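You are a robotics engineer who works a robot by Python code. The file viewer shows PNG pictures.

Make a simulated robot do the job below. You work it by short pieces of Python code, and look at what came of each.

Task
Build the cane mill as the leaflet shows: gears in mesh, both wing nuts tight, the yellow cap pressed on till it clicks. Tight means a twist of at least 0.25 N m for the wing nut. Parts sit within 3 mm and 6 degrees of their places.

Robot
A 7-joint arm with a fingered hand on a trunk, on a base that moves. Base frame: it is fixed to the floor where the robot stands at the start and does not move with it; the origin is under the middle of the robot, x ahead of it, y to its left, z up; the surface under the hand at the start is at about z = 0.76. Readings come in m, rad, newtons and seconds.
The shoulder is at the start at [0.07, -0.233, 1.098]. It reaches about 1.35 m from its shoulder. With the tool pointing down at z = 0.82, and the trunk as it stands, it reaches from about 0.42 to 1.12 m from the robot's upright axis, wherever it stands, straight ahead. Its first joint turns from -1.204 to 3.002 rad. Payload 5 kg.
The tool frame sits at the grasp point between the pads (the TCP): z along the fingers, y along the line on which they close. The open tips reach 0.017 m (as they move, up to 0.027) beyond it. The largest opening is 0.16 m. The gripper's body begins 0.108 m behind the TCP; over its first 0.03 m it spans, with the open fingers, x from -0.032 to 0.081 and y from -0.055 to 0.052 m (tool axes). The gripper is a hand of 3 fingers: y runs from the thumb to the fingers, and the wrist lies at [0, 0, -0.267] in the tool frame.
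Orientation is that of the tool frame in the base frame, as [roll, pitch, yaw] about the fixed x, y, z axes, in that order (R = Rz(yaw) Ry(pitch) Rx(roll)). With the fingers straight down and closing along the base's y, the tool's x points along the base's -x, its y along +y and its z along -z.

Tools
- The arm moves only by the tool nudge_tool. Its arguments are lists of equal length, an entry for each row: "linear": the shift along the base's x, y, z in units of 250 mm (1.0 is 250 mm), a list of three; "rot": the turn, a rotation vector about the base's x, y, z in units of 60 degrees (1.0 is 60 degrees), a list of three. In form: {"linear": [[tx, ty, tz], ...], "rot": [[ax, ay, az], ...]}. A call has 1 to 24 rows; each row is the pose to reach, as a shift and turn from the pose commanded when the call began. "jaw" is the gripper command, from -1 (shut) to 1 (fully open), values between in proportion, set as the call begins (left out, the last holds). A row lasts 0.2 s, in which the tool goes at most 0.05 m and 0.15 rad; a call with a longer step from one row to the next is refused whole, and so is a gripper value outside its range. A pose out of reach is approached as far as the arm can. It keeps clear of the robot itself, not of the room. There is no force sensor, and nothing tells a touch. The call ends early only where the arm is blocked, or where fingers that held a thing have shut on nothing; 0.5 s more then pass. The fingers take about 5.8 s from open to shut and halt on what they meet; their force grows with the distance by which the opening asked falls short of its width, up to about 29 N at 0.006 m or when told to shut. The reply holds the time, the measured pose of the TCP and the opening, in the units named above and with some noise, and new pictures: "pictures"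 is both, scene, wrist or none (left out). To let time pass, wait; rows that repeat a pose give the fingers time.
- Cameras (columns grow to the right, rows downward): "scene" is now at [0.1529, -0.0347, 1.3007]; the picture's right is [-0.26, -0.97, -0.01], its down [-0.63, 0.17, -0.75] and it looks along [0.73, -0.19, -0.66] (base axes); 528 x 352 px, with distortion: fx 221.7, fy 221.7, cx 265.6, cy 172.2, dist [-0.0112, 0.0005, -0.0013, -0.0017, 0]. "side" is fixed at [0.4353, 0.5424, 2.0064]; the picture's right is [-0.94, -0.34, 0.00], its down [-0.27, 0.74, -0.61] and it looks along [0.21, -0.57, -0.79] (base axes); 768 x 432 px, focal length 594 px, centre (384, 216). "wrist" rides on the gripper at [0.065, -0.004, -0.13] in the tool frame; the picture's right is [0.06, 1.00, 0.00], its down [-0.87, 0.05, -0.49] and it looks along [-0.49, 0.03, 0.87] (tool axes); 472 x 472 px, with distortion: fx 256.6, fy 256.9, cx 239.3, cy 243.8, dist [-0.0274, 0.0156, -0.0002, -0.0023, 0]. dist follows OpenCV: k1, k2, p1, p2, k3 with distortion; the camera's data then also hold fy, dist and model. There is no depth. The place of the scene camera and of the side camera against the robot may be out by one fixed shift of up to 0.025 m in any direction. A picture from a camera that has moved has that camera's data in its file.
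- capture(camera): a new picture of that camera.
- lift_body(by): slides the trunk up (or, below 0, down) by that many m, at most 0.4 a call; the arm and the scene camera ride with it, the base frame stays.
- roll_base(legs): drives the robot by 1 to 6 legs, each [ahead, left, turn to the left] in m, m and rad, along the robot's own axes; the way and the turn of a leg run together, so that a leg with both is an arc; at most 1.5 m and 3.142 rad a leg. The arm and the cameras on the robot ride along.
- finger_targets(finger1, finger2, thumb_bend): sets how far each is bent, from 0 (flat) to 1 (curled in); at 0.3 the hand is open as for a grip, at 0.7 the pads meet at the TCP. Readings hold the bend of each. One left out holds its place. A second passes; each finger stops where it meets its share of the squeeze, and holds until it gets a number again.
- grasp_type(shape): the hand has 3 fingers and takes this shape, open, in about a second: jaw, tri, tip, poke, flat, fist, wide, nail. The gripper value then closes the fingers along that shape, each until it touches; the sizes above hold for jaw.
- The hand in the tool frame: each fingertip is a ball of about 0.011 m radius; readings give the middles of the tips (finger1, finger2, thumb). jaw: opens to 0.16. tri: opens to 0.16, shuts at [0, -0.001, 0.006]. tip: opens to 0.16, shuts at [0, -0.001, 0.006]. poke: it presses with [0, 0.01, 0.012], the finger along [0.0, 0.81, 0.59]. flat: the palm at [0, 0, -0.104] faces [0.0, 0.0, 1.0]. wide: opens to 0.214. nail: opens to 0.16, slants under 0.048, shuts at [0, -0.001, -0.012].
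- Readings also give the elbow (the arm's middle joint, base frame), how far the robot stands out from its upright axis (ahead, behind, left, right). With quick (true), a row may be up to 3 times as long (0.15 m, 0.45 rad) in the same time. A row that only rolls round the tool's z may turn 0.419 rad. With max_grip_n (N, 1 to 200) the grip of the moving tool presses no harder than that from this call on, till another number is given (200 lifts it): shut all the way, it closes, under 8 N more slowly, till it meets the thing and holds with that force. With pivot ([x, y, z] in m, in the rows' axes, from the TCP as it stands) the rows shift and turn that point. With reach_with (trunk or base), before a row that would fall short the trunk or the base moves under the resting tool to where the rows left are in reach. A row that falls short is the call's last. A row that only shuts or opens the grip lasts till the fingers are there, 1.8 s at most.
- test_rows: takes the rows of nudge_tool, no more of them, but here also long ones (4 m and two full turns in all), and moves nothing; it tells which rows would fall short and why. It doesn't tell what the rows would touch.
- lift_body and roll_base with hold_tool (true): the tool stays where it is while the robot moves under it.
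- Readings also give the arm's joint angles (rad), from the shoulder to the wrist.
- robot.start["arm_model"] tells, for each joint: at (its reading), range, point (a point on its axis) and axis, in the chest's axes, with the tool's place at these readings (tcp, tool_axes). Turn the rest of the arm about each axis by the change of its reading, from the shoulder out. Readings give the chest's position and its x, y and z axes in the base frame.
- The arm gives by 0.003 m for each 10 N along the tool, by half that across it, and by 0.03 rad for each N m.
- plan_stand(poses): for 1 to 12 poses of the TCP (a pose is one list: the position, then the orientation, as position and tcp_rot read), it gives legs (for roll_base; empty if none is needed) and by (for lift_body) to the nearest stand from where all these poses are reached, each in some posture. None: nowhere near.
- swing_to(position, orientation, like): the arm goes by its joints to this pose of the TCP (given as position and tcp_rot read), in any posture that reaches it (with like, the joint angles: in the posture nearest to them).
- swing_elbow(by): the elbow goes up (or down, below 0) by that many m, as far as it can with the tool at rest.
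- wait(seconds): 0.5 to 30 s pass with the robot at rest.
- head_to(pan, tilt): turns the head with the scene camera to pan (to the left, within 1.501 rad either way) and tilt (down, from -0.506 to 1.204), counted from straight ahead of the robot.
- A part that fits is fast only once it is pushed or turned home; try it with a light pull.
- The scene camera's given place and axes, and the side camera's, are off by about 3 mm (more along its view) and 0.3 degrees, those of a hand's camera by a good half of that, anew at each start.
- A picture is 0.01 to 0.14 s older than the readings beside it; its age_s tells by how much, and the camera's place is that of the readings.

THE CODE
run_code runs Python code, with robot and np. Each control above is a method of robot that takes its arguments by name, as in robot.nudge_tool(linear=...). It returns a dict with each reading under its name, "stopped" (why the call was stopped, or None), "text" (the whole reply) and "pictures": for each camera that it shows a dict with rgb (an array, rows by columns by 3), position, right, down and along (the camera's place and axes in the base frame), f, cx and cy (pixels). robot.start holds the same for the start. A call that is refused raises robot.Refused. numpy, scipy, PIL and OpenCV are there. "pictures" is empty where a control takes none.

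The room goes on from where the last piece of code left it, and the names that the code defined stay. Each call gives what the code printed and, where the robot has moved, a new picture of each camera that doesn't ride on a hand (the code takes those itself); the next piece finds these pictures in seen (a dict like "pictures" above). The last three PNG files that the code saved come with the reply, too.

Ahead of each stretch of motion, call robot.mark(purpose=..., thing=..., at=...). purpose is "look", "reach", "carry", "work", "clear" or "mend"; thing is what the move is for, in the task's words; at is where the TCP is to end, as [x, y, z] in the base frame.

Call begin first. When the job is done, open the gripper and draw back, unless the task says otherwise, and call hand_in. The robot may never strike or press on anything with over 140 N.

Request:
begin()

```text
The code runs in /workdir/runs/start0.
t: 0.0
position: [0.5587, -0.7826, 1.0554]
tcp_rot: [3.14, -0.002, 3.141]
grip_width: 0.1596
shape: jaw
bend: [0.3, 0.3, 0.3]
fingertips: [[0.0155, 0.0897, 0.0069], [-0.0146, 0.09, 0.0069], [0.0005, -0.0925, 0.0048]]
joint angles: [-0.061, 2.189, -0.017, 1.588, -1.463, 0.609, 0.068]
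elbow: [0.1289, -0.6903, 1.421]
trunk travel left (down, up): [-0.488, 0.452]
robot x, y, heading: [-0.0007, 0.0023, -0.002]
stands out: [0.605, 0.28, 0.28, 0.888]
chest position: [0.0027, -0.0056, 1.0972]
chest axes: [[1.0, 0.0, -0.0024], [0.0, 1.0, 0.0062], [0.0024, -0.0062, 1.0]]
head pan, tilt: [-0.262, 0.714]
at 0 s; pictures: scene, side
```

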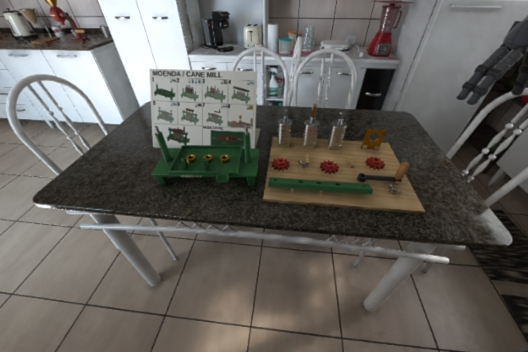

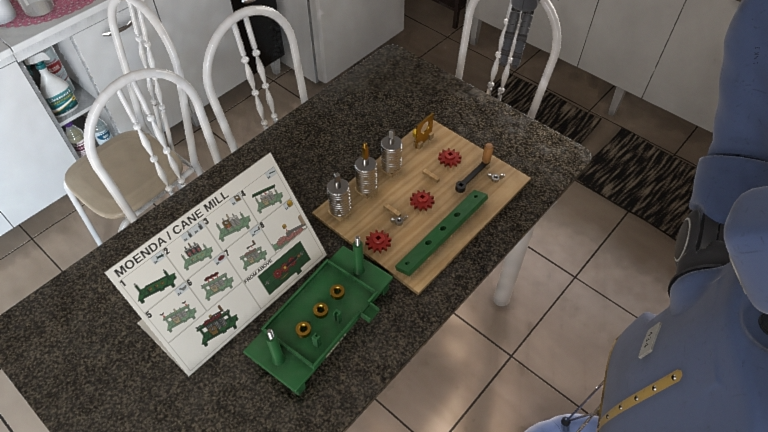

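```python
from PIL import Image
import cv2, os
print(os.getcwd())
print(robot.start.keys())
print(robot.start['arm_model'])
P=robot.start['pictures']
for k,v in P.items():
    print(k,{a:b for a,b in v.items() if a!='rgb'})
def crop(p,box,s,name):
    rgb=p['rgb'] if isinstance(p,dict) else p
    x0,y0,x1,y1=box
    im=cv2.resize(np.ascontiguousarray(rgb[y0:y1,x0:x1]),None,fx=s,fy=s,interpolation=cv2.INTER_CUBIC)
    Image.fromarray(im).save(name)
crop(P['side'],(90,140,340,390),5,'a.png')
crop(P['side'],(300,100,550,310),5,'b.png')
crop(P['scene'],(140,55,440,225),5,'c.png')
```

```text
/workdir/runs/start0
dict_keys(['stopped', 'text', 't', 'position', 'tcp_rot', 'grip_width', 'shape', 'bend', 'fingertips', 'joint angles', 'elbow', 'trunk travel left (down, up)', 'robot x, y, heading', 'stands out', 'chest position', 'chest axes', 'head pan, tilt', 'pictures', 'arm_model'])
{'at': [-0.06196, 2.18917, -0.01798, 1.58912, -1.46276, 0.60964, 0.06754], 'range': [[-1.15192, 2.96706], [-0.40143, 2.56563], [-2.56563, 2.56563], [0.03491, 2.51327], [-1.46608, 1.46608], [-2.00713, 2.00713], [-3.00197, 3.00197]], 'point': [[0.0674, -0.1385, 0.0016], [0.0674, -0.2264, 0.0021], [0.0732, -0.3631, 0.1005], [0.1243, -0.6824, 0.3271], [0.549, -0.7113, 0.3132], [0.5529, -0.766, 0.2366], [0.5531, -0.7667, 0.1816]], 'axis': [[0.0, -1.0, 0.0062], [-0.9982, 0.0004, 0.0595], [0.0345, -0.8112, 0.5837], [0.0664, 0.5847, 0.8086], [0.0527, -0.8113, 0.5823], [0.9977, 0.067, 0.003], [0.0038, -0.0117, -0.9999]], 'slides': [False, False, False, False, False, False, False], 'tcp': [0.5539, -0.7691, -0.0301], 'tool_axes': [[-1.0, 0.0006, -0.0038], [0.0006, 0.9999, -0.0117], [0.0038, -0.0117, -0.9999]]}
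scene {'position': array([ 0.1529, -0.0347,  1.3007]), 'right': array([-0.2589, -0.9659, -0.0053]), 'down': array([-0.6343,  0.1741, -0.7533]), 'along': array([ 0.7285, -0.1916, -0.6577]), 'f': 221.7, 'cx': 265.6, 'cy': 172.2, 'fy': 221.7, 'dist': array([-0.0112,  0.0005, -0.0013, -0.0017,  0.    ]), 'model': 'radial', 'age_s': 0.026}
wrist {'position': array([ 0.4938, -0.7862,  1.1854]), 'right': array([-0.0628,  0.998 ,  0.0013]), 'down': array([0.8687, 0.054 , 0.4924]), 'along': array([ 0.4914,  0.0321, -0.8704]), 'f': 256.6, 'cx': 239.3, 'cy': 243.8, 'fy': 256.9, 'dist': array([-0.0274,  0.0156, -0.0002, -0.0023,  0.    ]), 'model': 'radial', 'age_s': 0.03}
side {'position': array([0.4353, 0.5424, 2.0064]), 'right': array([-0.9387, -0.3447,  0.    ]), 'down': array([-0.2734,  0.7446, -0.6089]), 'along': array([ 0.2099, -0.5716, -0.7932]), 'f': 593.5, 'cx': 384.0, 'cy': 216.0, 'age_s': 0.08}
at 0 s; pictures: a.png, b.png, c.png
```

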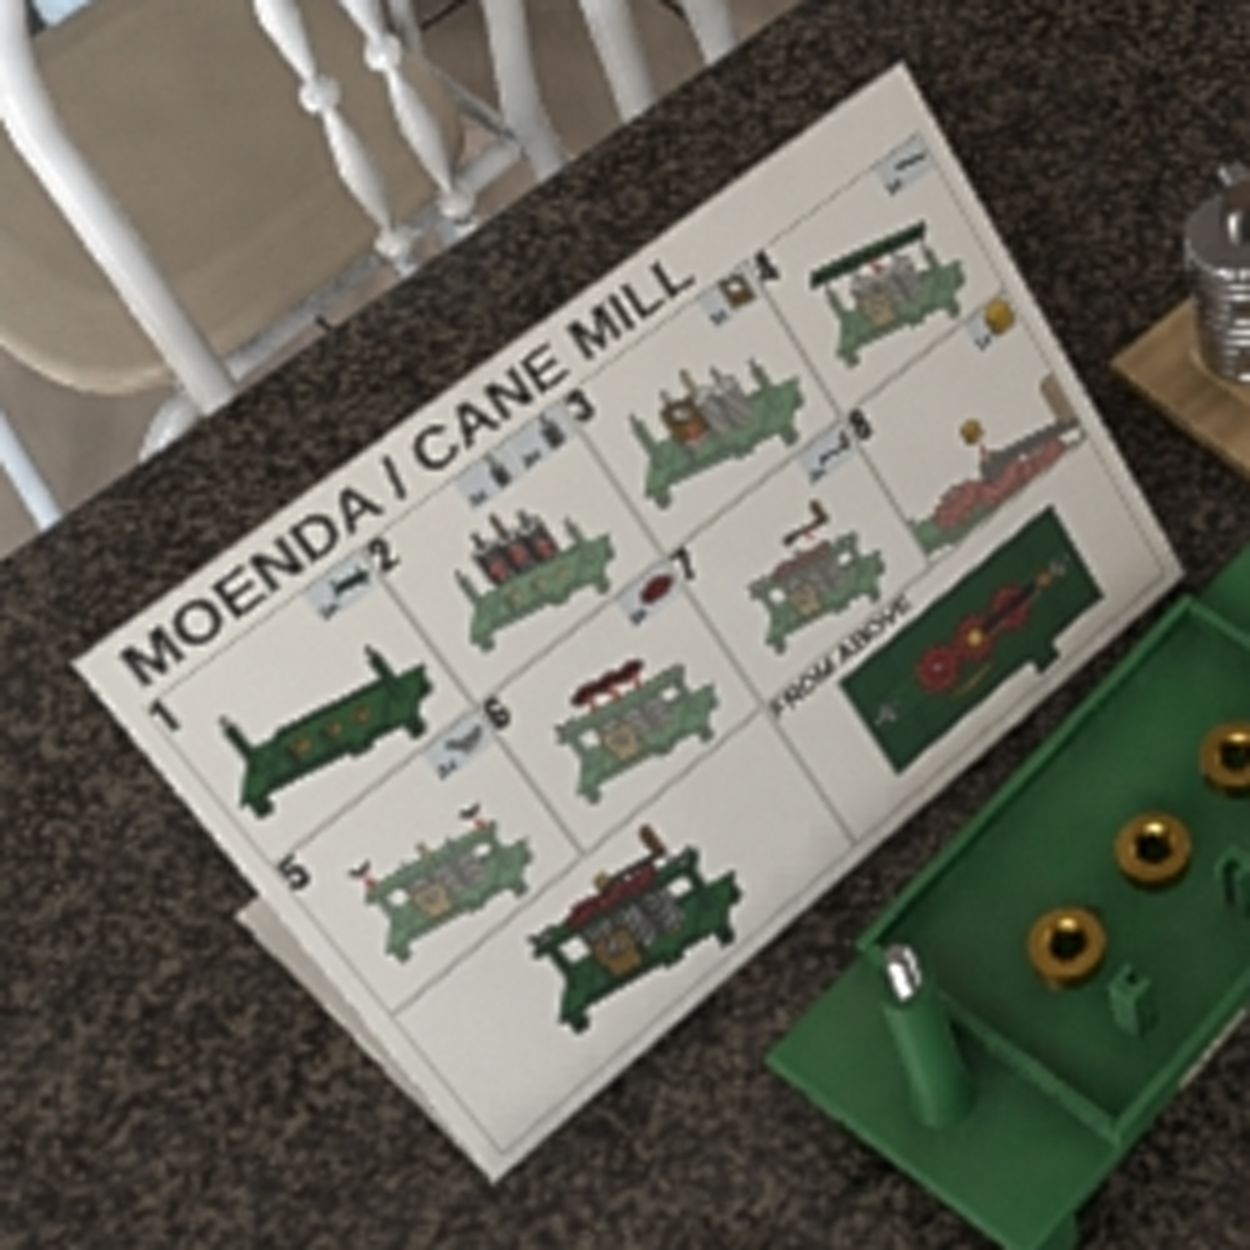

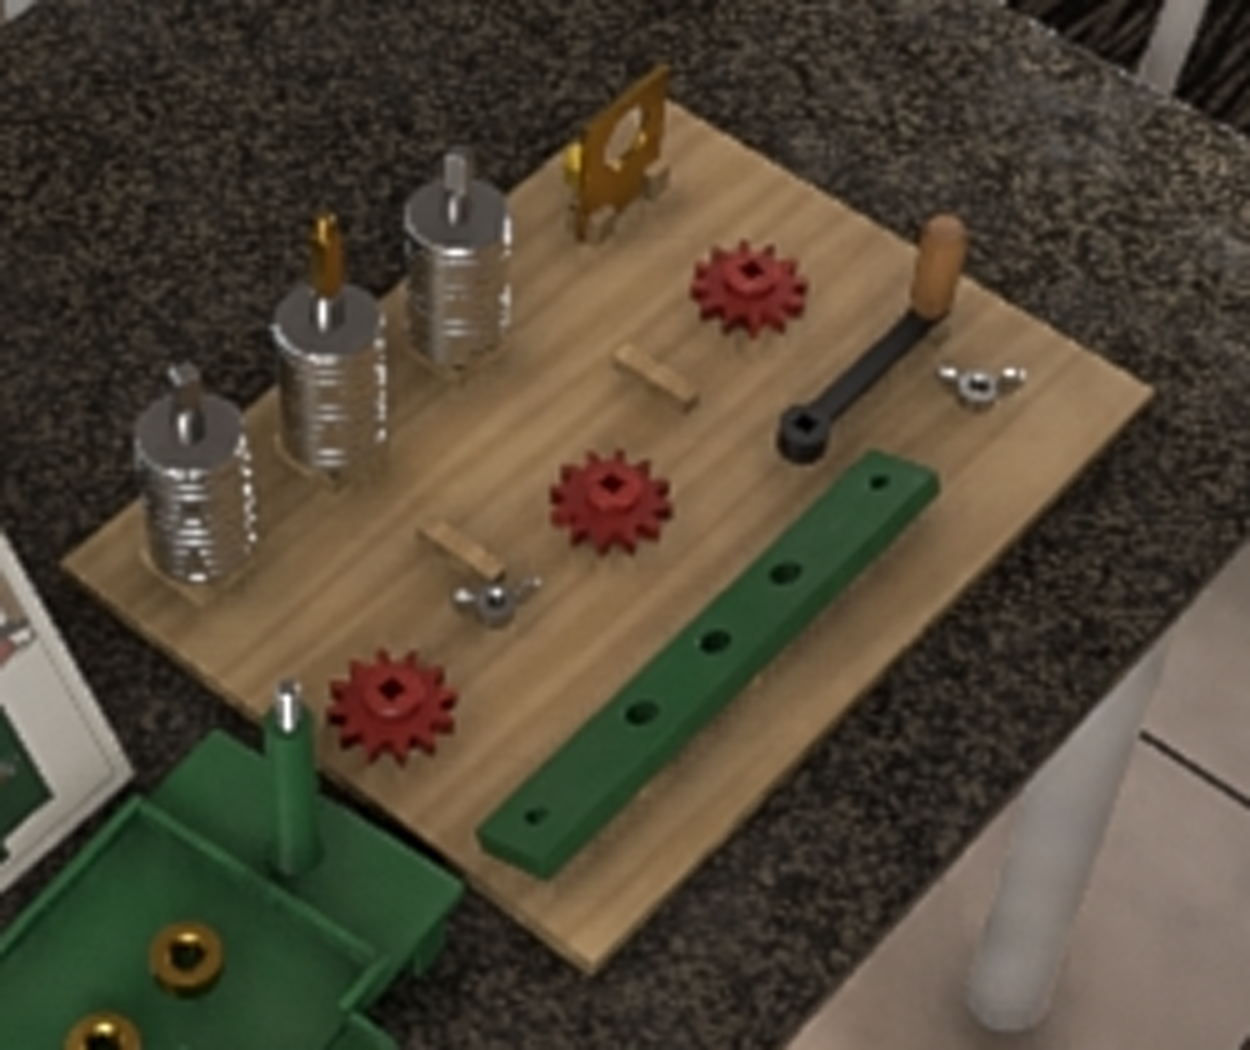

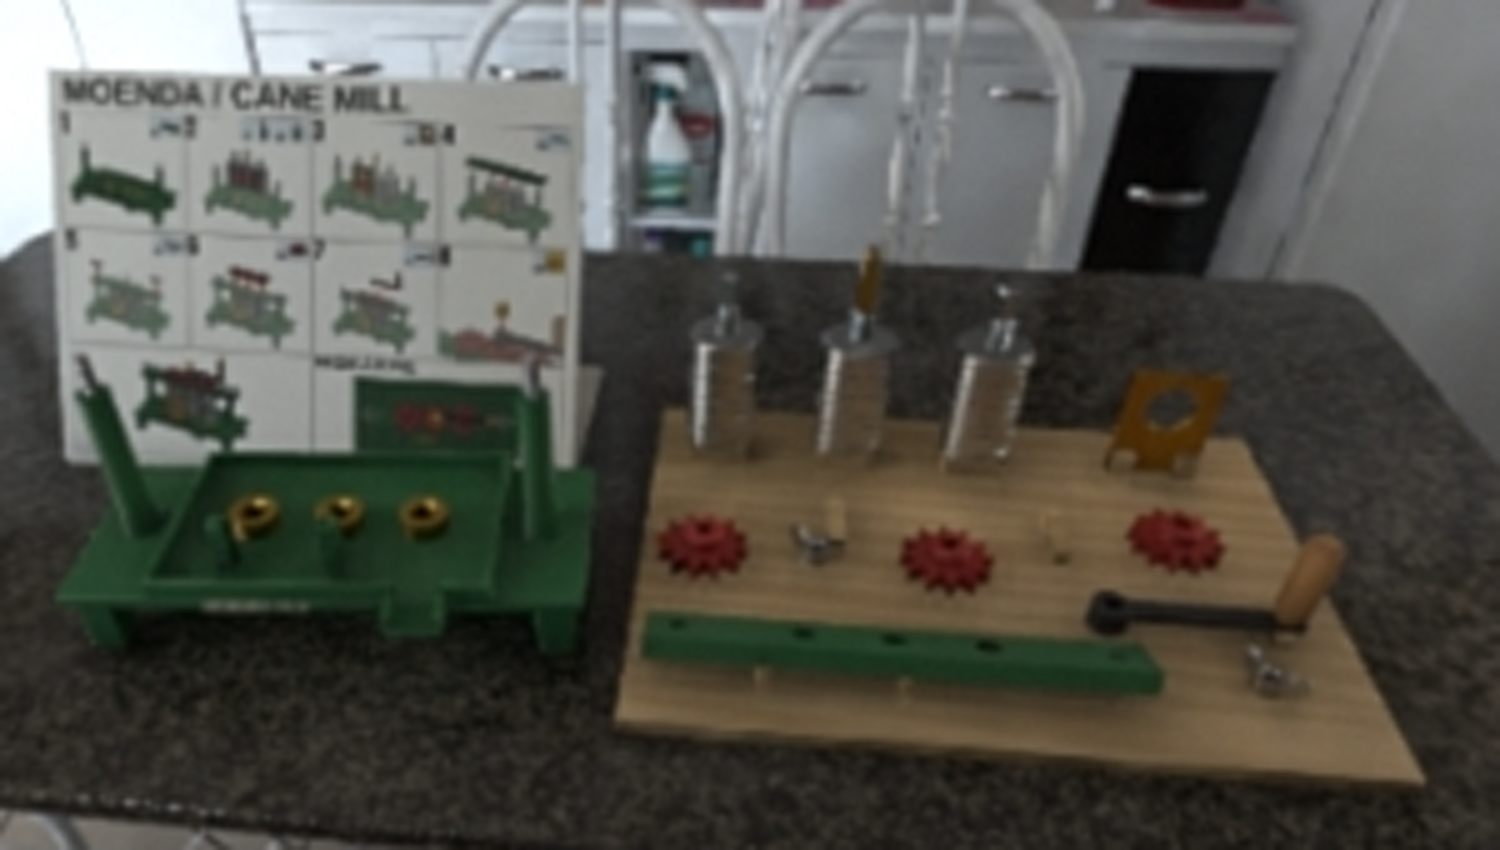

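```python
from scipy.spatial.transform import Rotation as Rot
def avg(cam,n=8):
    L=[]
    for i in range(n):
        r=robot.capture(camera=cam); p=r['pictures'][cam]; L.append(p)
    q=dict(L[-1]); q['rgb']=np.clip(np.mean([l['rgb'].astype(float) for l in L],0)+.5,0,255).astype(np.uint8)
    for k in ('position','right','down','along'):
        q[k]=np.mean([l[k] for l in L],0)
    return q
def K(p): return np.array([[p['f'],0,p['cx']],[0,p.get('fy',p['f']),p['cy']],[0,0,1]])
def D(p): return np.array(p.get('dist',np.zeros(5)),float)
def CR(p): return np.stack([p['right'],p['down'],p['along']],1)
def ray(p,uv):
    x=cv2.undistortPoints(np.array([[uv]],float),K(p),D(p))[0,0]
    d=CR(p)@np.array([x[0],x[1],1]); return np.array(p['position']),d/np.linalg.norm(d)
def proj(p,X):
    X=np.atleast_2d(X); c=(X-p['position'])@CR(p)
    return cv2.projectPoints(c.astype(float),np.zeros(3),np.zeros(3),K(p),D(p))[0][:,0]
def onz(p,uv,z):
    o,d=ray(p,uv); return o+d*(z-o[2])/d[2]
def tri(*obs):
    A=np.zeros((3,3));b=np.zeros(3);R=[]
    for p,uv in obs:
        o,d=ray(p,uv);M=np.eye(3)-np.outer(d,d);A+=M;b+=M@o;R.append((M,o))
    X=np.linalg.solve(A,b); return X,[M@(X-o) for M,o in R]
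np.set_printoptions(precision=4,suppress=True,linewidth=150)
r=robot.capture(camera='side'); print(r['text'])
S0=avg('side',12); C0=avg('scene',12); W0=avg('wrist',4)
print(robot.capture(camera='side')['text'])
def crop(p,box,s,name,grid=10,pts=None,gamma=1.0):
    rgb=p['rgb'] if isinstance(p,dict) else p
    x0,y0,x1,y1=[int(v) for v in box]
    x0=max(x0,0);y0=max(y0,0);x1=min(x1,rgb.shape[1]);y1=min(y1,rgb.shape[0])
    im=cv2.resize(np.ascontiguousarray(rgb[y0:y1,x0:x1]),None,fx=s,fy=s,interpolation=cv2.INTER_CUBIC)
    if gamma!=1: im=(255*(im/255.)**gamma).astype(np.uint8)
    if grid:
        for x in range((x0//grid+1)*grid,x1,grid):
            X=int((x-x0+.5)*s); cv2.line(im,(X,0),(X,8),(0,255,255),1); cv2.putText(im,str(x),(X-12,20),0,0.38,(0,255,255),1)
            for y in range((y0//grid+1)*grid,y1,grid):
                cv2.circle(im,(X,int((y-y0+.5)*s)),1,(0,255,255),-1)
        for y in range((y0//grid+1)*grid,y1,grid):
            Y=int((y-y0+.5)*s); cv2.line(im,(0,Y),(8,Y),(0,255,255),1); cv2.putText(im,str(y),(10,Y+4),0,0.38,(0,255,255),1)
    if pts is not None:
        for u,v in pts:
            cv2.circle(im,(int((u-x0+.5)*s),int((v-y0+.5)*s)),1,(255,0,255),-1)
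    if name: Image.fromarray(im).save(name)
    return im
# rectify leaflet
src=np.float32([[90+72/5,140+663/5],[90+902/5,140+62/5],[90+1185/5,140+575/5],[90+495/5,140+1185/5]])-.5
dst=np.float32([[0,0],[1500,0],[1500,1060],[0,1060]])
Image.fromarray(cv2.warpPerspective(S0['rgb'],cv2.getPerspectiveTransform(src,dst),(1500,1060),flags=cv2.INTER_CUBIC)).save('a.png')
crop(S0,(235,225,405,400),7,'b.png')
Image.fromarray(W0['rgb']).save('c.png')
```

```text
taken
taken
at 0 s; pictures: a.png, b.png, c.png
```

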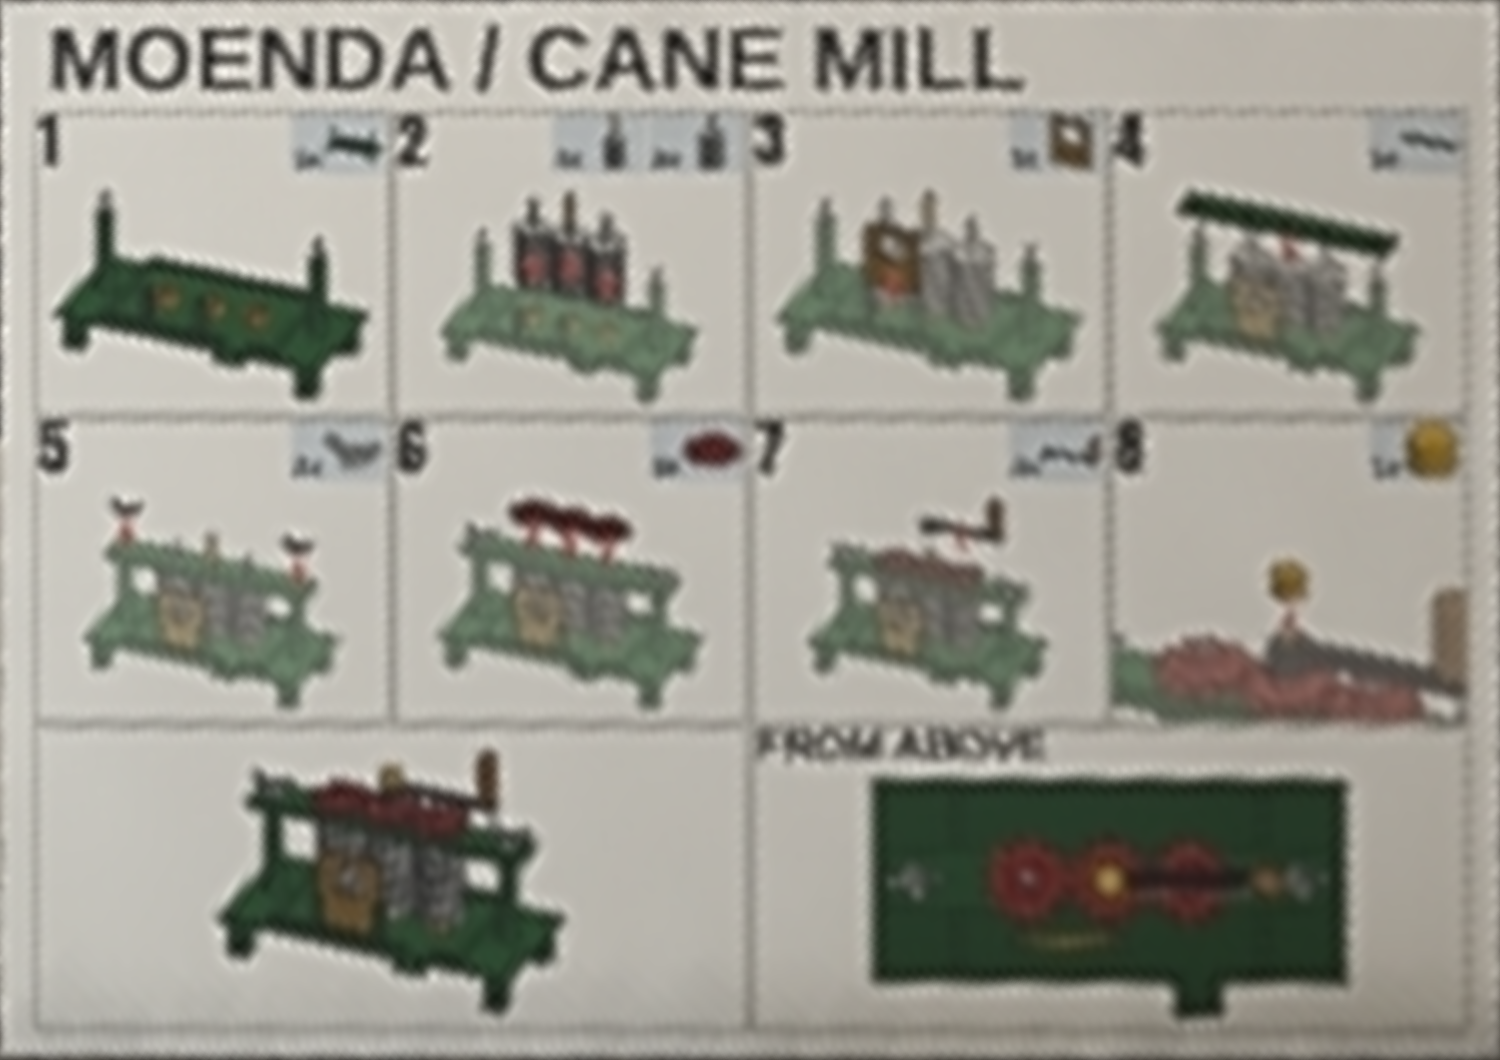

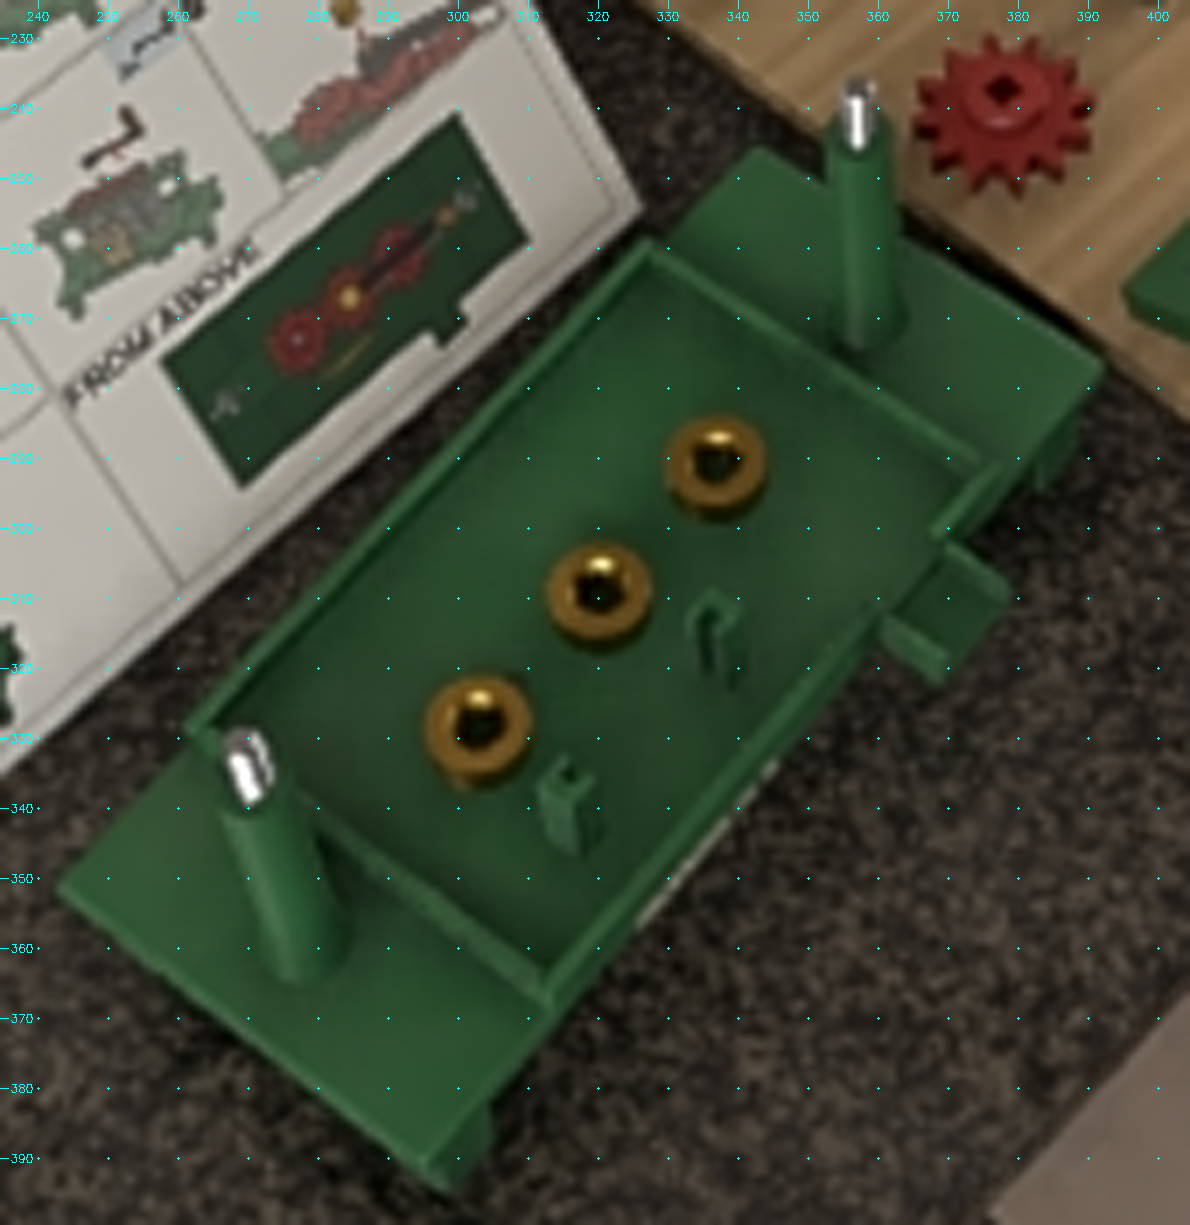

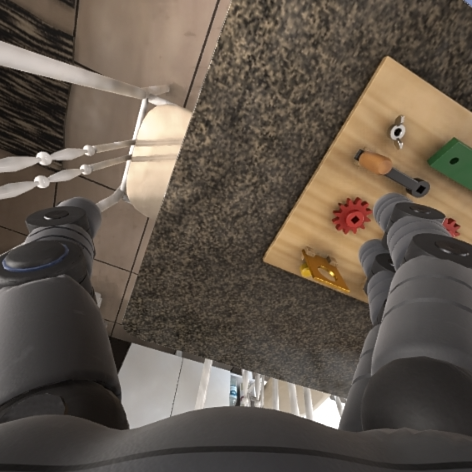

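```python
crop(S0,(305,105,540,300),6,'a.png')
crop(C0,(145,95,435,220),6,'b.png',gamma=0.7)
crop(W0,(255,45,472,310),5,'c.png')
```

```text
at 0 s; pictures: a.png, b.png, c.png
```

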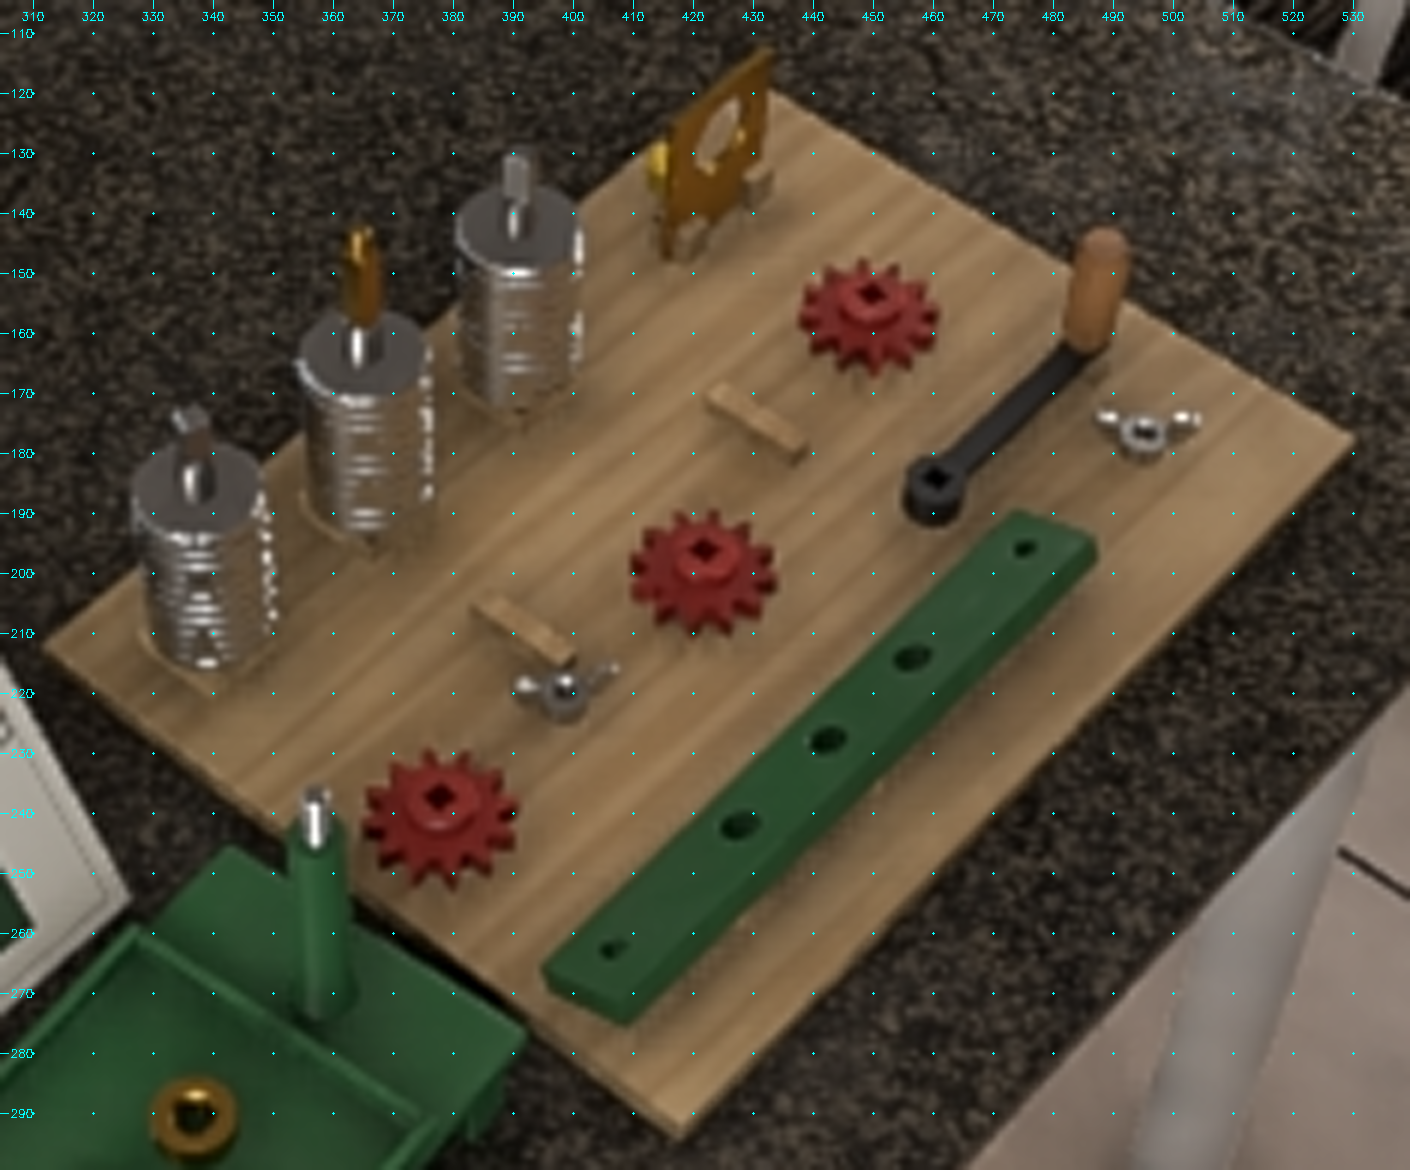

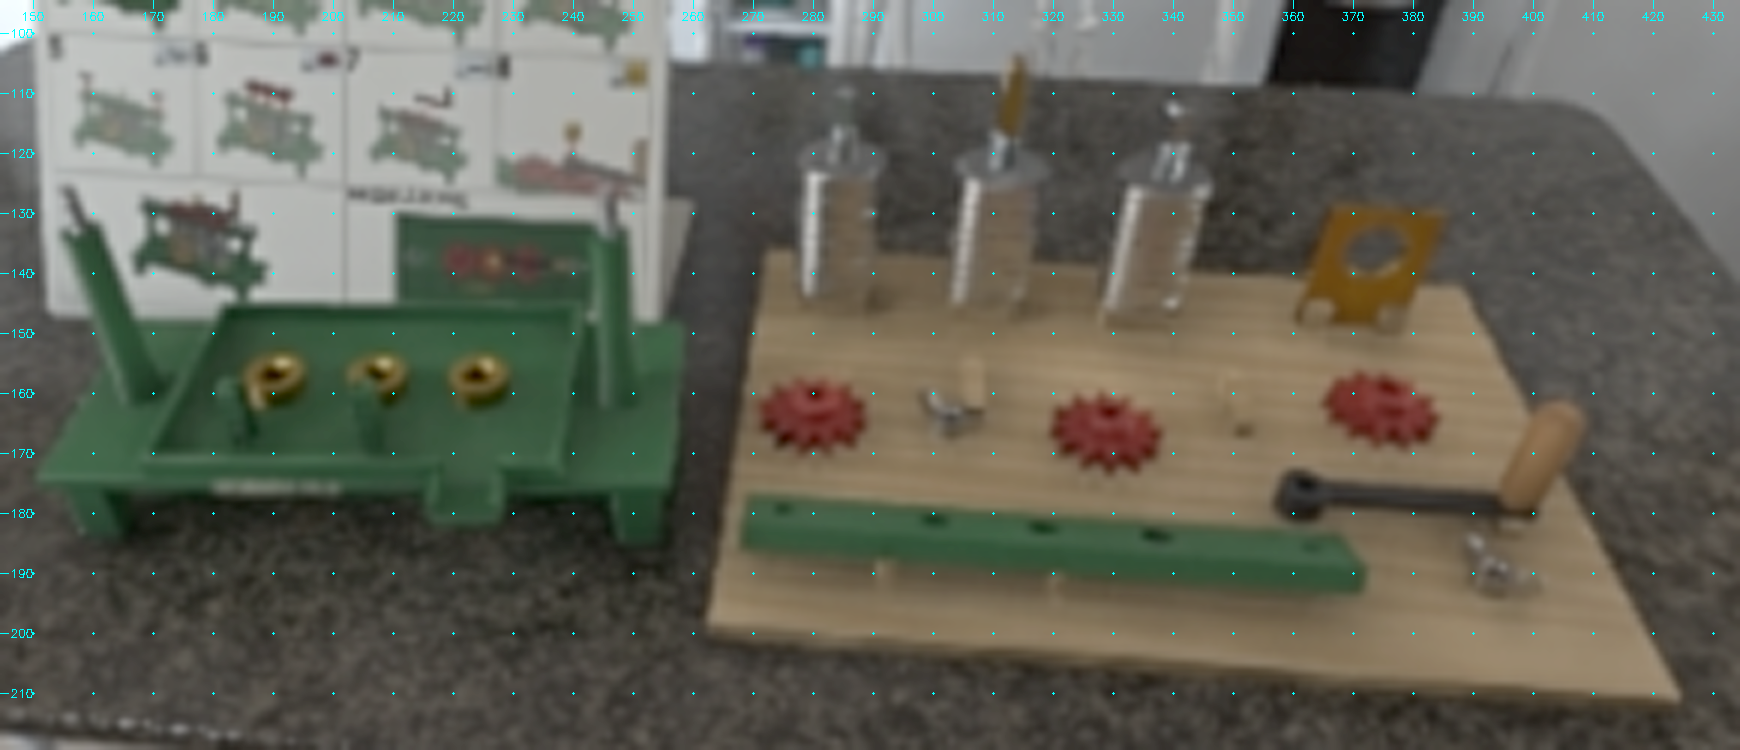

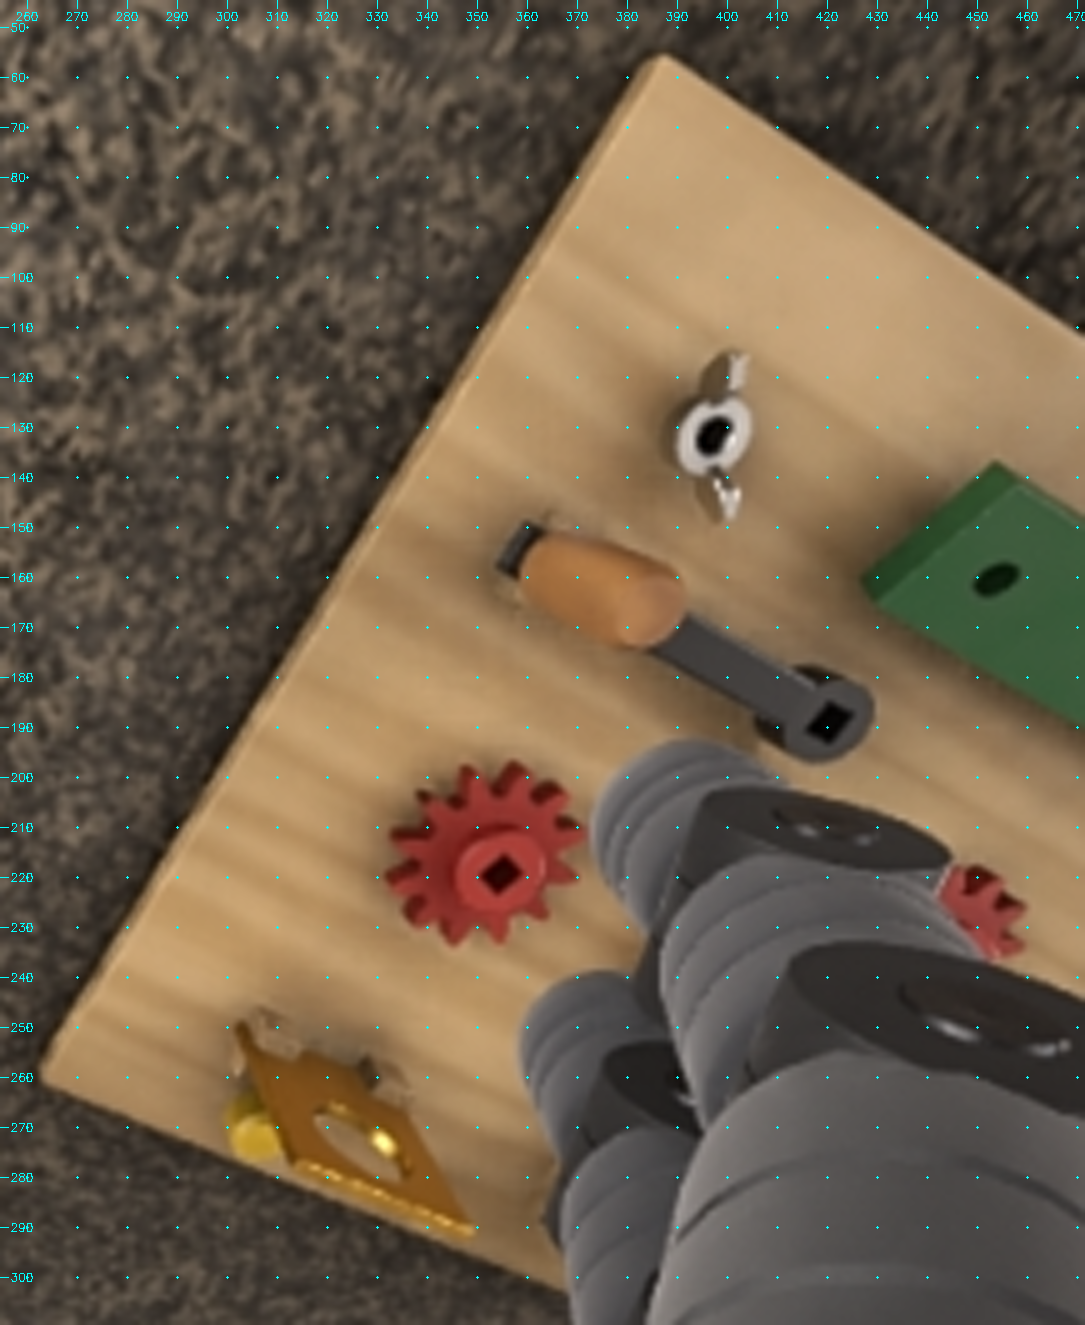

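```python
def cs(x0,y0,s): return lambda X,Y:(x0+X/s-.5,y0+Y/s-.5)
a=cs(305,105,6);b=cs(145,95,6);c=cs(255,45,5);a2=cs(235,225,7)
F={
'bdFR':(a(1354,438),b(1680,694),c(667,54)),
'bdBR':(a(768,88),b(1463,287),c(42,1079)),
'bdFL':(a(680,1132),b(707,625),None),
'bdBL':(a(43,647),b(765,251),None),
'g3':(a(872,293),b(1389,390),c(501,874)),
'g2':(a(704,549),b(1110,412),None),
'g1':(a(440,797),b(815,394),None),
'crk':(a(936,477),b(1303,482),c(829,722)),
'hand':(a(1104,243),b(1563,415),c(650,607)),
'n2':(a(1145,432),b(1496,572),c(714,435)),
'n1':(a(565,692),b(952,412),None),
'h5':(a(1025,548),b(1313,546),c(997,579)),
'h4':(a(912,657),b(1156,535),None),
'h3':(a(828,740),b(1043,527),None),
'h2':(a(740,826),b(934,520),None),
'h1':(a(613,949),b(784,509),None),
'plTR':(a(771,50),b(1447,210),c(297,1162)),
'plTL':(a(671,130),b(1333,204),c(472,1230)),
'r1':(a(198,487),b(841,157),None),
'r2':(a(363,353),b(1002,165),None),
'r3':(a(518,226),b(1166,173),None),
'r1t':(a(190,417),b(845,91),None),
'r2t':(a(360,230),b(1020,58),None),
'r3t':(a(516,160),b(1182,100),None),
'b1':(a2(478,722),b(274,372),None),
'b2':(a2(599,589),b(379,372),None),
'b3':(a2(716,461),b(479,373),None),
'sL':(a2(245,742),b(70,189),None),
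'sR':(a2(859,90),b(607,193),None),
'pL':(a2(258,795),b(83,232),None),
'pR':(a2(860,138),b(608,234),None),
'baseFL':(a2(440,1180),b(37,478),None),
'baseFR':(a2(1105,367),b(677,483),None),
'baseBR':(a2(758,146),b(683,325),None),
'cap':(a(662,152),None,c(256,1138)),
}
for k,(s_,c_,w_) in F.items():
    out=k
    if c_: X,e=tri((S0,s_),(C0,c_)); out+=f' SC {X} {np.linalg.norm(e[0])*2:.4f}'
    if w_: X,e=tri((S0,s_),(W0,w_)); out+=f' SW {X} {np.linalg.norm(e[0])*2:.4f}'
    if w_ and c_: X,e=tri((C0,c_),(W0,w_)); out+=f' CW {X} {np.linalg.norm(e[0])*2:.4f}'
    print(out)
print(tri((S0,src[0]),(C0,(149.5,68.8)))[0],tri((S0,src[1]),(C0,(256.5,71)))[0], onz(S0,src[2],.76), onz(S0,src[3],.76))
```

```text
bdFR SC [ 0.43   -0.5905  0.7919] 0.0041 SW [ 0.4306 -0.5987  0.7859] 0.0021 CW [ 0.4327 -0.597   0.7837] 0.0030
bdBR SC [ 0.742  -0.6987  0.81  ] 0.0036 SW [ 0.7489 -0.7255  0.7877] 0.0028 CW [ 0.7584 -0.7232  0.7874] 0.0134
bdFL SC [ 0.6025 -0.1437  0.7911] 0.0051
bdBL SC [ 0.9339 -0.2725  0.7951] 0.0079
g3 SC [ 0.6557 -0.5798  0.8138] 0.0063 SW [ 0.6536 -0.5886  0.8075] 0.0064 CW [ 0.6567 -0.5841  0.8045] 0.0103
g2 SC [ 0.6804 -0.4079  0.8147] 0.0061
g1 SC [ 0.741  -0.2456  0.8157] 0.0046
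crk SC [ 0.5979 -0.4834  0.8129] 0.0062 SW [ 0.5975 -0.4968  0.8015] 0.0041 CW [ 0.6015 -0.4913  0.7991] 0.0116
hand SC [ 0.5581 -0.5952  0.8667] 0.0055 SW [ 0.5556 -0.6011  0.8641] 0.0046 CW [ 0.5574 -0.5974  0.8612] 0.0077
n2 SC [ 0.5188 -0.5519  0.8009] 0.0062 SW [ 0.5184 -0.56    0.7965] 0.0010 CW [ 0.5207 -0.5563  0.7926] 0.0057
n1 SC [ 0.7133 -0.3218  0.8065] 0.0030
h5 SC [ 0.5505 -0.4572  0.8146] 0.0047 SW [ 0.5505 -0.4679  0.8055] 0.0020 CW [ 0.5535 -0.4636  0.8036] 0.0082
h4 SC [ 0.5797 -0.3822  0.8151] 0.0052
h3 SC [ 0.6    -0.3268  0.8166] 0.0057
h2 SC [ 0.6211 -0.2736  0.8158] 0.0054
h1 SC [ 0.6501 -0.1991  0.8162] 0.0055
plTR SC [ 0.7294 -0.6468  0.8834] 0.0038 SW [ 0.7275 -0.6579  0.8717] 0.0100 CW [ 0.7302 -0.6539  0.8727] 0.0157
plTL SC [ 0.7565 -0.5843  0.8815] 0.0021 SW [ 0.7544 -0.5942  0.8686] 0.0119 CW [ 0.7559 -0.5904  0.8712] 0.0174
r1 SC [ 0.8666 -0.3006  0.8988] 0.0061
r2 SC [ 0.831  -0.3941  0.8979] 0.0050
r3 SC [ 0.7955 -0.488   0.897 ] 0.0041
r1t SC [ 0.8671 -0.3006  0.9424] 0.0050
r2t SC [ 0.8318 -0.3967  0.9675] 0.0062
r3t SC [ 0.7943 -0.4841  0.9444] 0.0016
b1 SC [0.7987 0.0562 0.8512] 0.0060
b2 SC [ 0.7836 -0.0001  0.85  ] 0.0040
b3 SC [ 0.7669 -0.0545  0.8508] 0.0045
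sL SC [0.8205 0.1315 0.9657] 0.0045
sR SC [ 0.744  -0.1307  0.9655] 0.0047
pL SC [0.8198 0.1337 0.9404] 0.0022
pR SC [ 0.7441 -0.1295  0.9417] 0.0042
baseFL SC [0.7538 0.1834 0.8365] 0.0001
baseFR SC [ 0.6664 -0.1431  0.8321] 0.0013
baseBR SC [ 0.8067 -0.182   0.8333] 0.0060
cap SW [ 0.772  -0.6463  0.8001] 0.0144
[1.143  0.1621 1.0437] [ 0.9871 -0.225   1.0485] [ 0.8591 -0.1909  0.76  ] [1.0146 0.2084 0.76  ]
at 0 s; pictures: none, as the robot has not moved
```

```python
for i in range(4):
    r=robot.capture(camera='wrist'); p=r['pictures']['wrist']; print(list(r.keys()),p['position'],p['along'],p['right'],p['age_s'],p['rgb'][100,100])
def RY(yaw): return Rot.from_euler('xyz',[np.pi,0,np.radians(yaw)])
cmdP=np.array(robot.start['position']); cmdR=Rot.from_euler('xyz',robot.start['tcp_rot'])
def rows(poses):
    return dict(linear=[((np.array(p)-cmdP)/.25).tolist() for p,R in poses],rot=[((R*cmdR.inv()).as_rotvec()/np.radians(60)).tolist() for p,R in poses])
T=[([.7,-.55,1.06],RY(-135)),([.865,-.31,1.0],RY(-108)),([.865,-.31,.87],RY(-108)),([.865,-.31,1.06],RY(-108)),([.8,.05,1.06],RY(-106)),([.8,.05,.91],RY(-106)),([.8,.05,1.05],RY(-106)),([.74,-.62,1.0],RY(-111)),([.74,-.62,.86],RY(-111)),([.6,-.33,.95],RY(-111)),([.6,-.33,.8],RY(-111)),([.6,-.33,1.0],RY(-111)),([.82,.125,.97],RY(-106))]
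print(robot.test_rows(**rows(T))['text'])
import time
```

```text
['stopped', 'text', 'taken', 'pictures'] [ 0.4938 -0.7862  1.1854] [ 0.4914  0.0321 -0.8704] [-0.0628  0.998   0.0013] 0.03 [138 121 105]
['stopped', 'text', 'taken', 'pictures'] [ 0.4938 -0.7862  1.1854] [ 0.4914  0.0321 -0.8704] [-0.0628  0.998   0.0013] 0.03 [127 111  97]
['stopped', 'text', 'taken', 'pictures'] [ 0.4938 -0.7862  1.1854] [ 0.4914  0.0321 -0.8704] [-0.0628  0.998   0.0013] 0.03 [134 117 101]
['stopped', 'text', 'taken', 'pictures'] [ 0.4938 -0.7862  1.1854] [ 0.4914  0.0321 -0.8704] [-0.0628  0.998   0.0013] 0.03 [133 117 101]
would fall short: row 4, 5, 6, 7, 8, 13 (row 4: joint 2, 5 at its end (1 is at the shoulder); short by 0.048 m and 0.017 rad; another posture of the arm reaches the last pose; with reach_with the robot looks for a place from which the rows are in reach)
fingertips at the last pose, as now bent (base frame): [[0.728, 0.137, 0.964], [0.737, 0.166, 0.964], [0.907, 0.101, 0.966]]
at 0 s; pictures: scene, side
```

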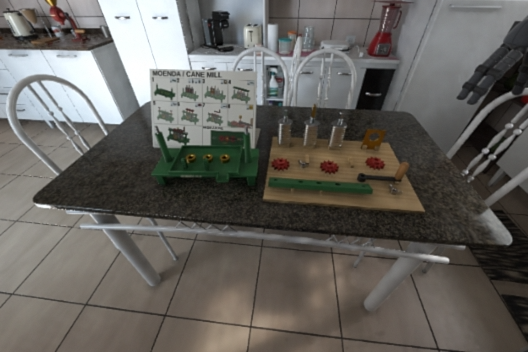

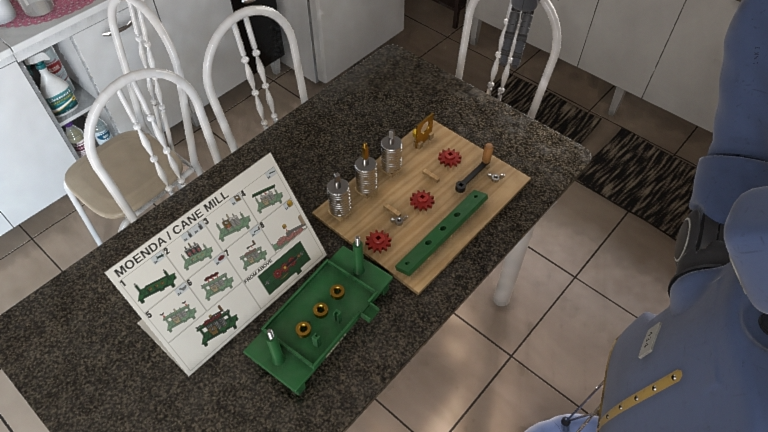

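```python
from scipy.optimize import least_squares, minimize
AM=robot.start['arm_model']; q0=np.array(AM['at']); RG=np.array(AM['range']); PT=np.array(AM['point']); AX=np.array(AM['axis']); AX/=np.linalg.norm(AX,axis=1)[:,None]
def fk(q,allp=False):
    R=np.eye(3);t=np.zeros(3);pts=[]
    for i in range(7):
        pts.append(R@PT[i]+t)
        Ri=Rot.from_rotvec(AX[i]*(q[i]-q0[i])).as_matrix()
        t=t+R@(PT[i]-Ri@PT[i]); R=R@Ri
    if allp: return np.array(pts)
    return R@np.array(AM['tcp'])+t, R@np.array(AM['tool_axes']).T
def best(p,R,dz,dx=0,dy=0):
    ch=np.array(robot.start['chest position'])+[dx,dy,dz]
    def con(x):
        a_,b_=fk(x[:7]); return np.r_[a_+ch-p,Rot.from_matrix(b_@R.as_matrix().T).as_rotvec()]
    x0=np.r_[q0,0]
    r=minimize(lambda x:-x[7],x0,constraints=[dict(type='eq',fun=con),dict(type='ineq',fun=lambda x:np.r_[x[:7]-RG[:,0]-x[7],RG[:,1]-x[:7]-x[7]])],method='SLSQP')
    return r.x,r.success
for dz in (0,.1,.2,.3,.4):
    print(dz)
    for p in ([.82,.125,1.08],[.8,.05,.9],[.865,-.31,1.06],[.77,-.65,.79],[.52,-.56,.79],[.6,-.33,.8],[.6,-.33,1.0]):
        x,ok=best(np.array(p),RY(-107),dz); print('  ',p,x.round(2),ok)
```

```text
0
   [0.82, 0.125, 1.08] [-1.11  3.1   1.53  1.13 -1.75  0.42 -0.23 -0.54] True
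   [0.8, 0.05, 0.9] [-1.33  2.9   1.55  1.49 -1.62  0.23 -0.04 -0.33] True
   [0.865, -0.31, 1.06] [-0.88  2.61  0.97  1.35 -1.51  0.62 -0.62 -0.04] True
   [0.77, -0.65, 0.79] [-0.84  2.26  0.38  1.5  -1.02  0.48 -0.79  0.31] True
   [0.52, -0.56, 0.79] [-0.27  2.    0.04  2.17 -1.12  0.21 -0.56  0.34] True
   [0.6, -0.33, 0.8] [-0.85  2.25  0.75  2.21 -1.13  0.21 -0.08  0.3 ] True
   [0.6, -0.33, 1.0] [-0.49  2.33  0.71  2.15 -1.23  0.58 -0.15  0.24] True
0.1
   [0.82, 0.125, 1.08] [-1.23  3.06  1.53  1.26 -1.66  0.33 -0.12 -0.49] True
   [0.8, 0.05, 0.9] [-1.47  2.89  1.55  1.5  -1.58  0.1  -0.03 -0.32] True
   [0.865, -0.31, 1.06] [-1.01  2.54  1.04  1.44 -1.44  0.48 -0.52  0.03] True
   [0.77, -0.65, 0.79] [-0.94  2.35  0.2   1.5  -0.7   0.49 -0.65  0.21] True
   [0.52, -0.56, 0.79] [-0.54  1.9   0.17  2.13 -1.09  0.04 -0.58  0.38] True
   [0.6, -0.33, 0.8] [-0.94  2.35  0.56  2.19 -0.9   0.08 -0.08  0.22] True
   [0.6, -0.33, 1.0] [-0.66  2.28  0.73  2.21 -1.18  0.4  -0.1   0.29] True
0.2
   [0.82, 0.125, 1.08] [-1.36  3.04  1.54  1.32 -1.61  0.21 -0.07 -0.47] True
   [0.8, 0.05, 0.9] [ 0.72 -0.28  2.94  4.93  0.13  2.12  0.75 -2.41] True
   [0.865, -0.31, 1.06] [-1.1   2.52  1.    1.5  -1.32  0.4  -0.45  0.05] True
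   [0.77, -0.65, 0.79] [-1.09  2.5  -0.01  1.47 -0.31  0.49 -0.44  0.07] True
   [0.52, -0.56, 0.79] [-0.78  2.14 -0.    2.08 -0.64 -0.   -0.53  0.37] True
   [0.6, -0.33, 0.8] [-1.06  2.47  0.41  2.13 -0.68 -0.02 -0.07  0.09] True
   [0.6, -0.33, 1.0] [-0.85  2.25  0.75  2.21 -1.13  0.21 -0.08  0.3 ] True
0.3
   [0.82, 0.125, 1.08] [-26.25   3.86  27.66   5.15  -7.4    5.72  10.91 -25.1 ] True
   [0.8, 0.05, 0.9] [ 0.63 -0.23  2.85  4.99 -0.    1.96  0.67 -2.47] True
   [0.865, -0.31, 1.06] [-1.14  2.56  0.84  1.53 -1.1   0.38 -0.37  0.01] True
   [0.77, -0.65, 0.79] [-1.27  2.55 -0.02  1.37 -0.16  0.45 -0.35 -0.12] True
   [0.52, -0.56, 0.79] [ 1.52  1.34 -2.11  1.95 -1.01 -0.21 -0.73  0.45] True
   [0.6, -0.33, 0.8] [-1.2   2.62  0.28  2.03 -0.45 -0.09 -0.06 -0.05] True
   [0.6, -0.33, 1.0] [-0.94  2.35  0.56  2.19 -0.9   0.08 -0.08  0.22] True
0.4
   [0.82, 0.125, 1.08] [ -8.43 -15.74  14.58   1.35 -11.26  16.36 -15.71 -15.34] True
   [0.8, 0.05, 0.9] [ 1.43 -0.12  3.66  0.94  2.56  2.73  3.22 -1.1 ] True
   [0.865, -0.31, 1.06] [-1.21  2.62  0.69  1.51 -0.89  0.36 -0.3  -0.05] True
   [0.77, -0.65, 0.79] [-1.47  2.58 -0.01  1.22 -0.04  0.43 -0.28 -0.32] True
   [0.52, -0.56, 0.79] [ 1.23  1.26 -1.97  1.81 -0.87 -0.25 -0.8   0.59] True
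   [0.6, -0.33, 0.8] [-1.36  2.77  0.16  1.9  -0.23 -0.12 -0.   -0.21] True
   [0.6, -0.33, 1.0] [-1.06  2.47  0.41  2.13 -0.68 -0.02 -0.07  0.09] True
at 0 s; pictures: none, as the robot has not moved
```

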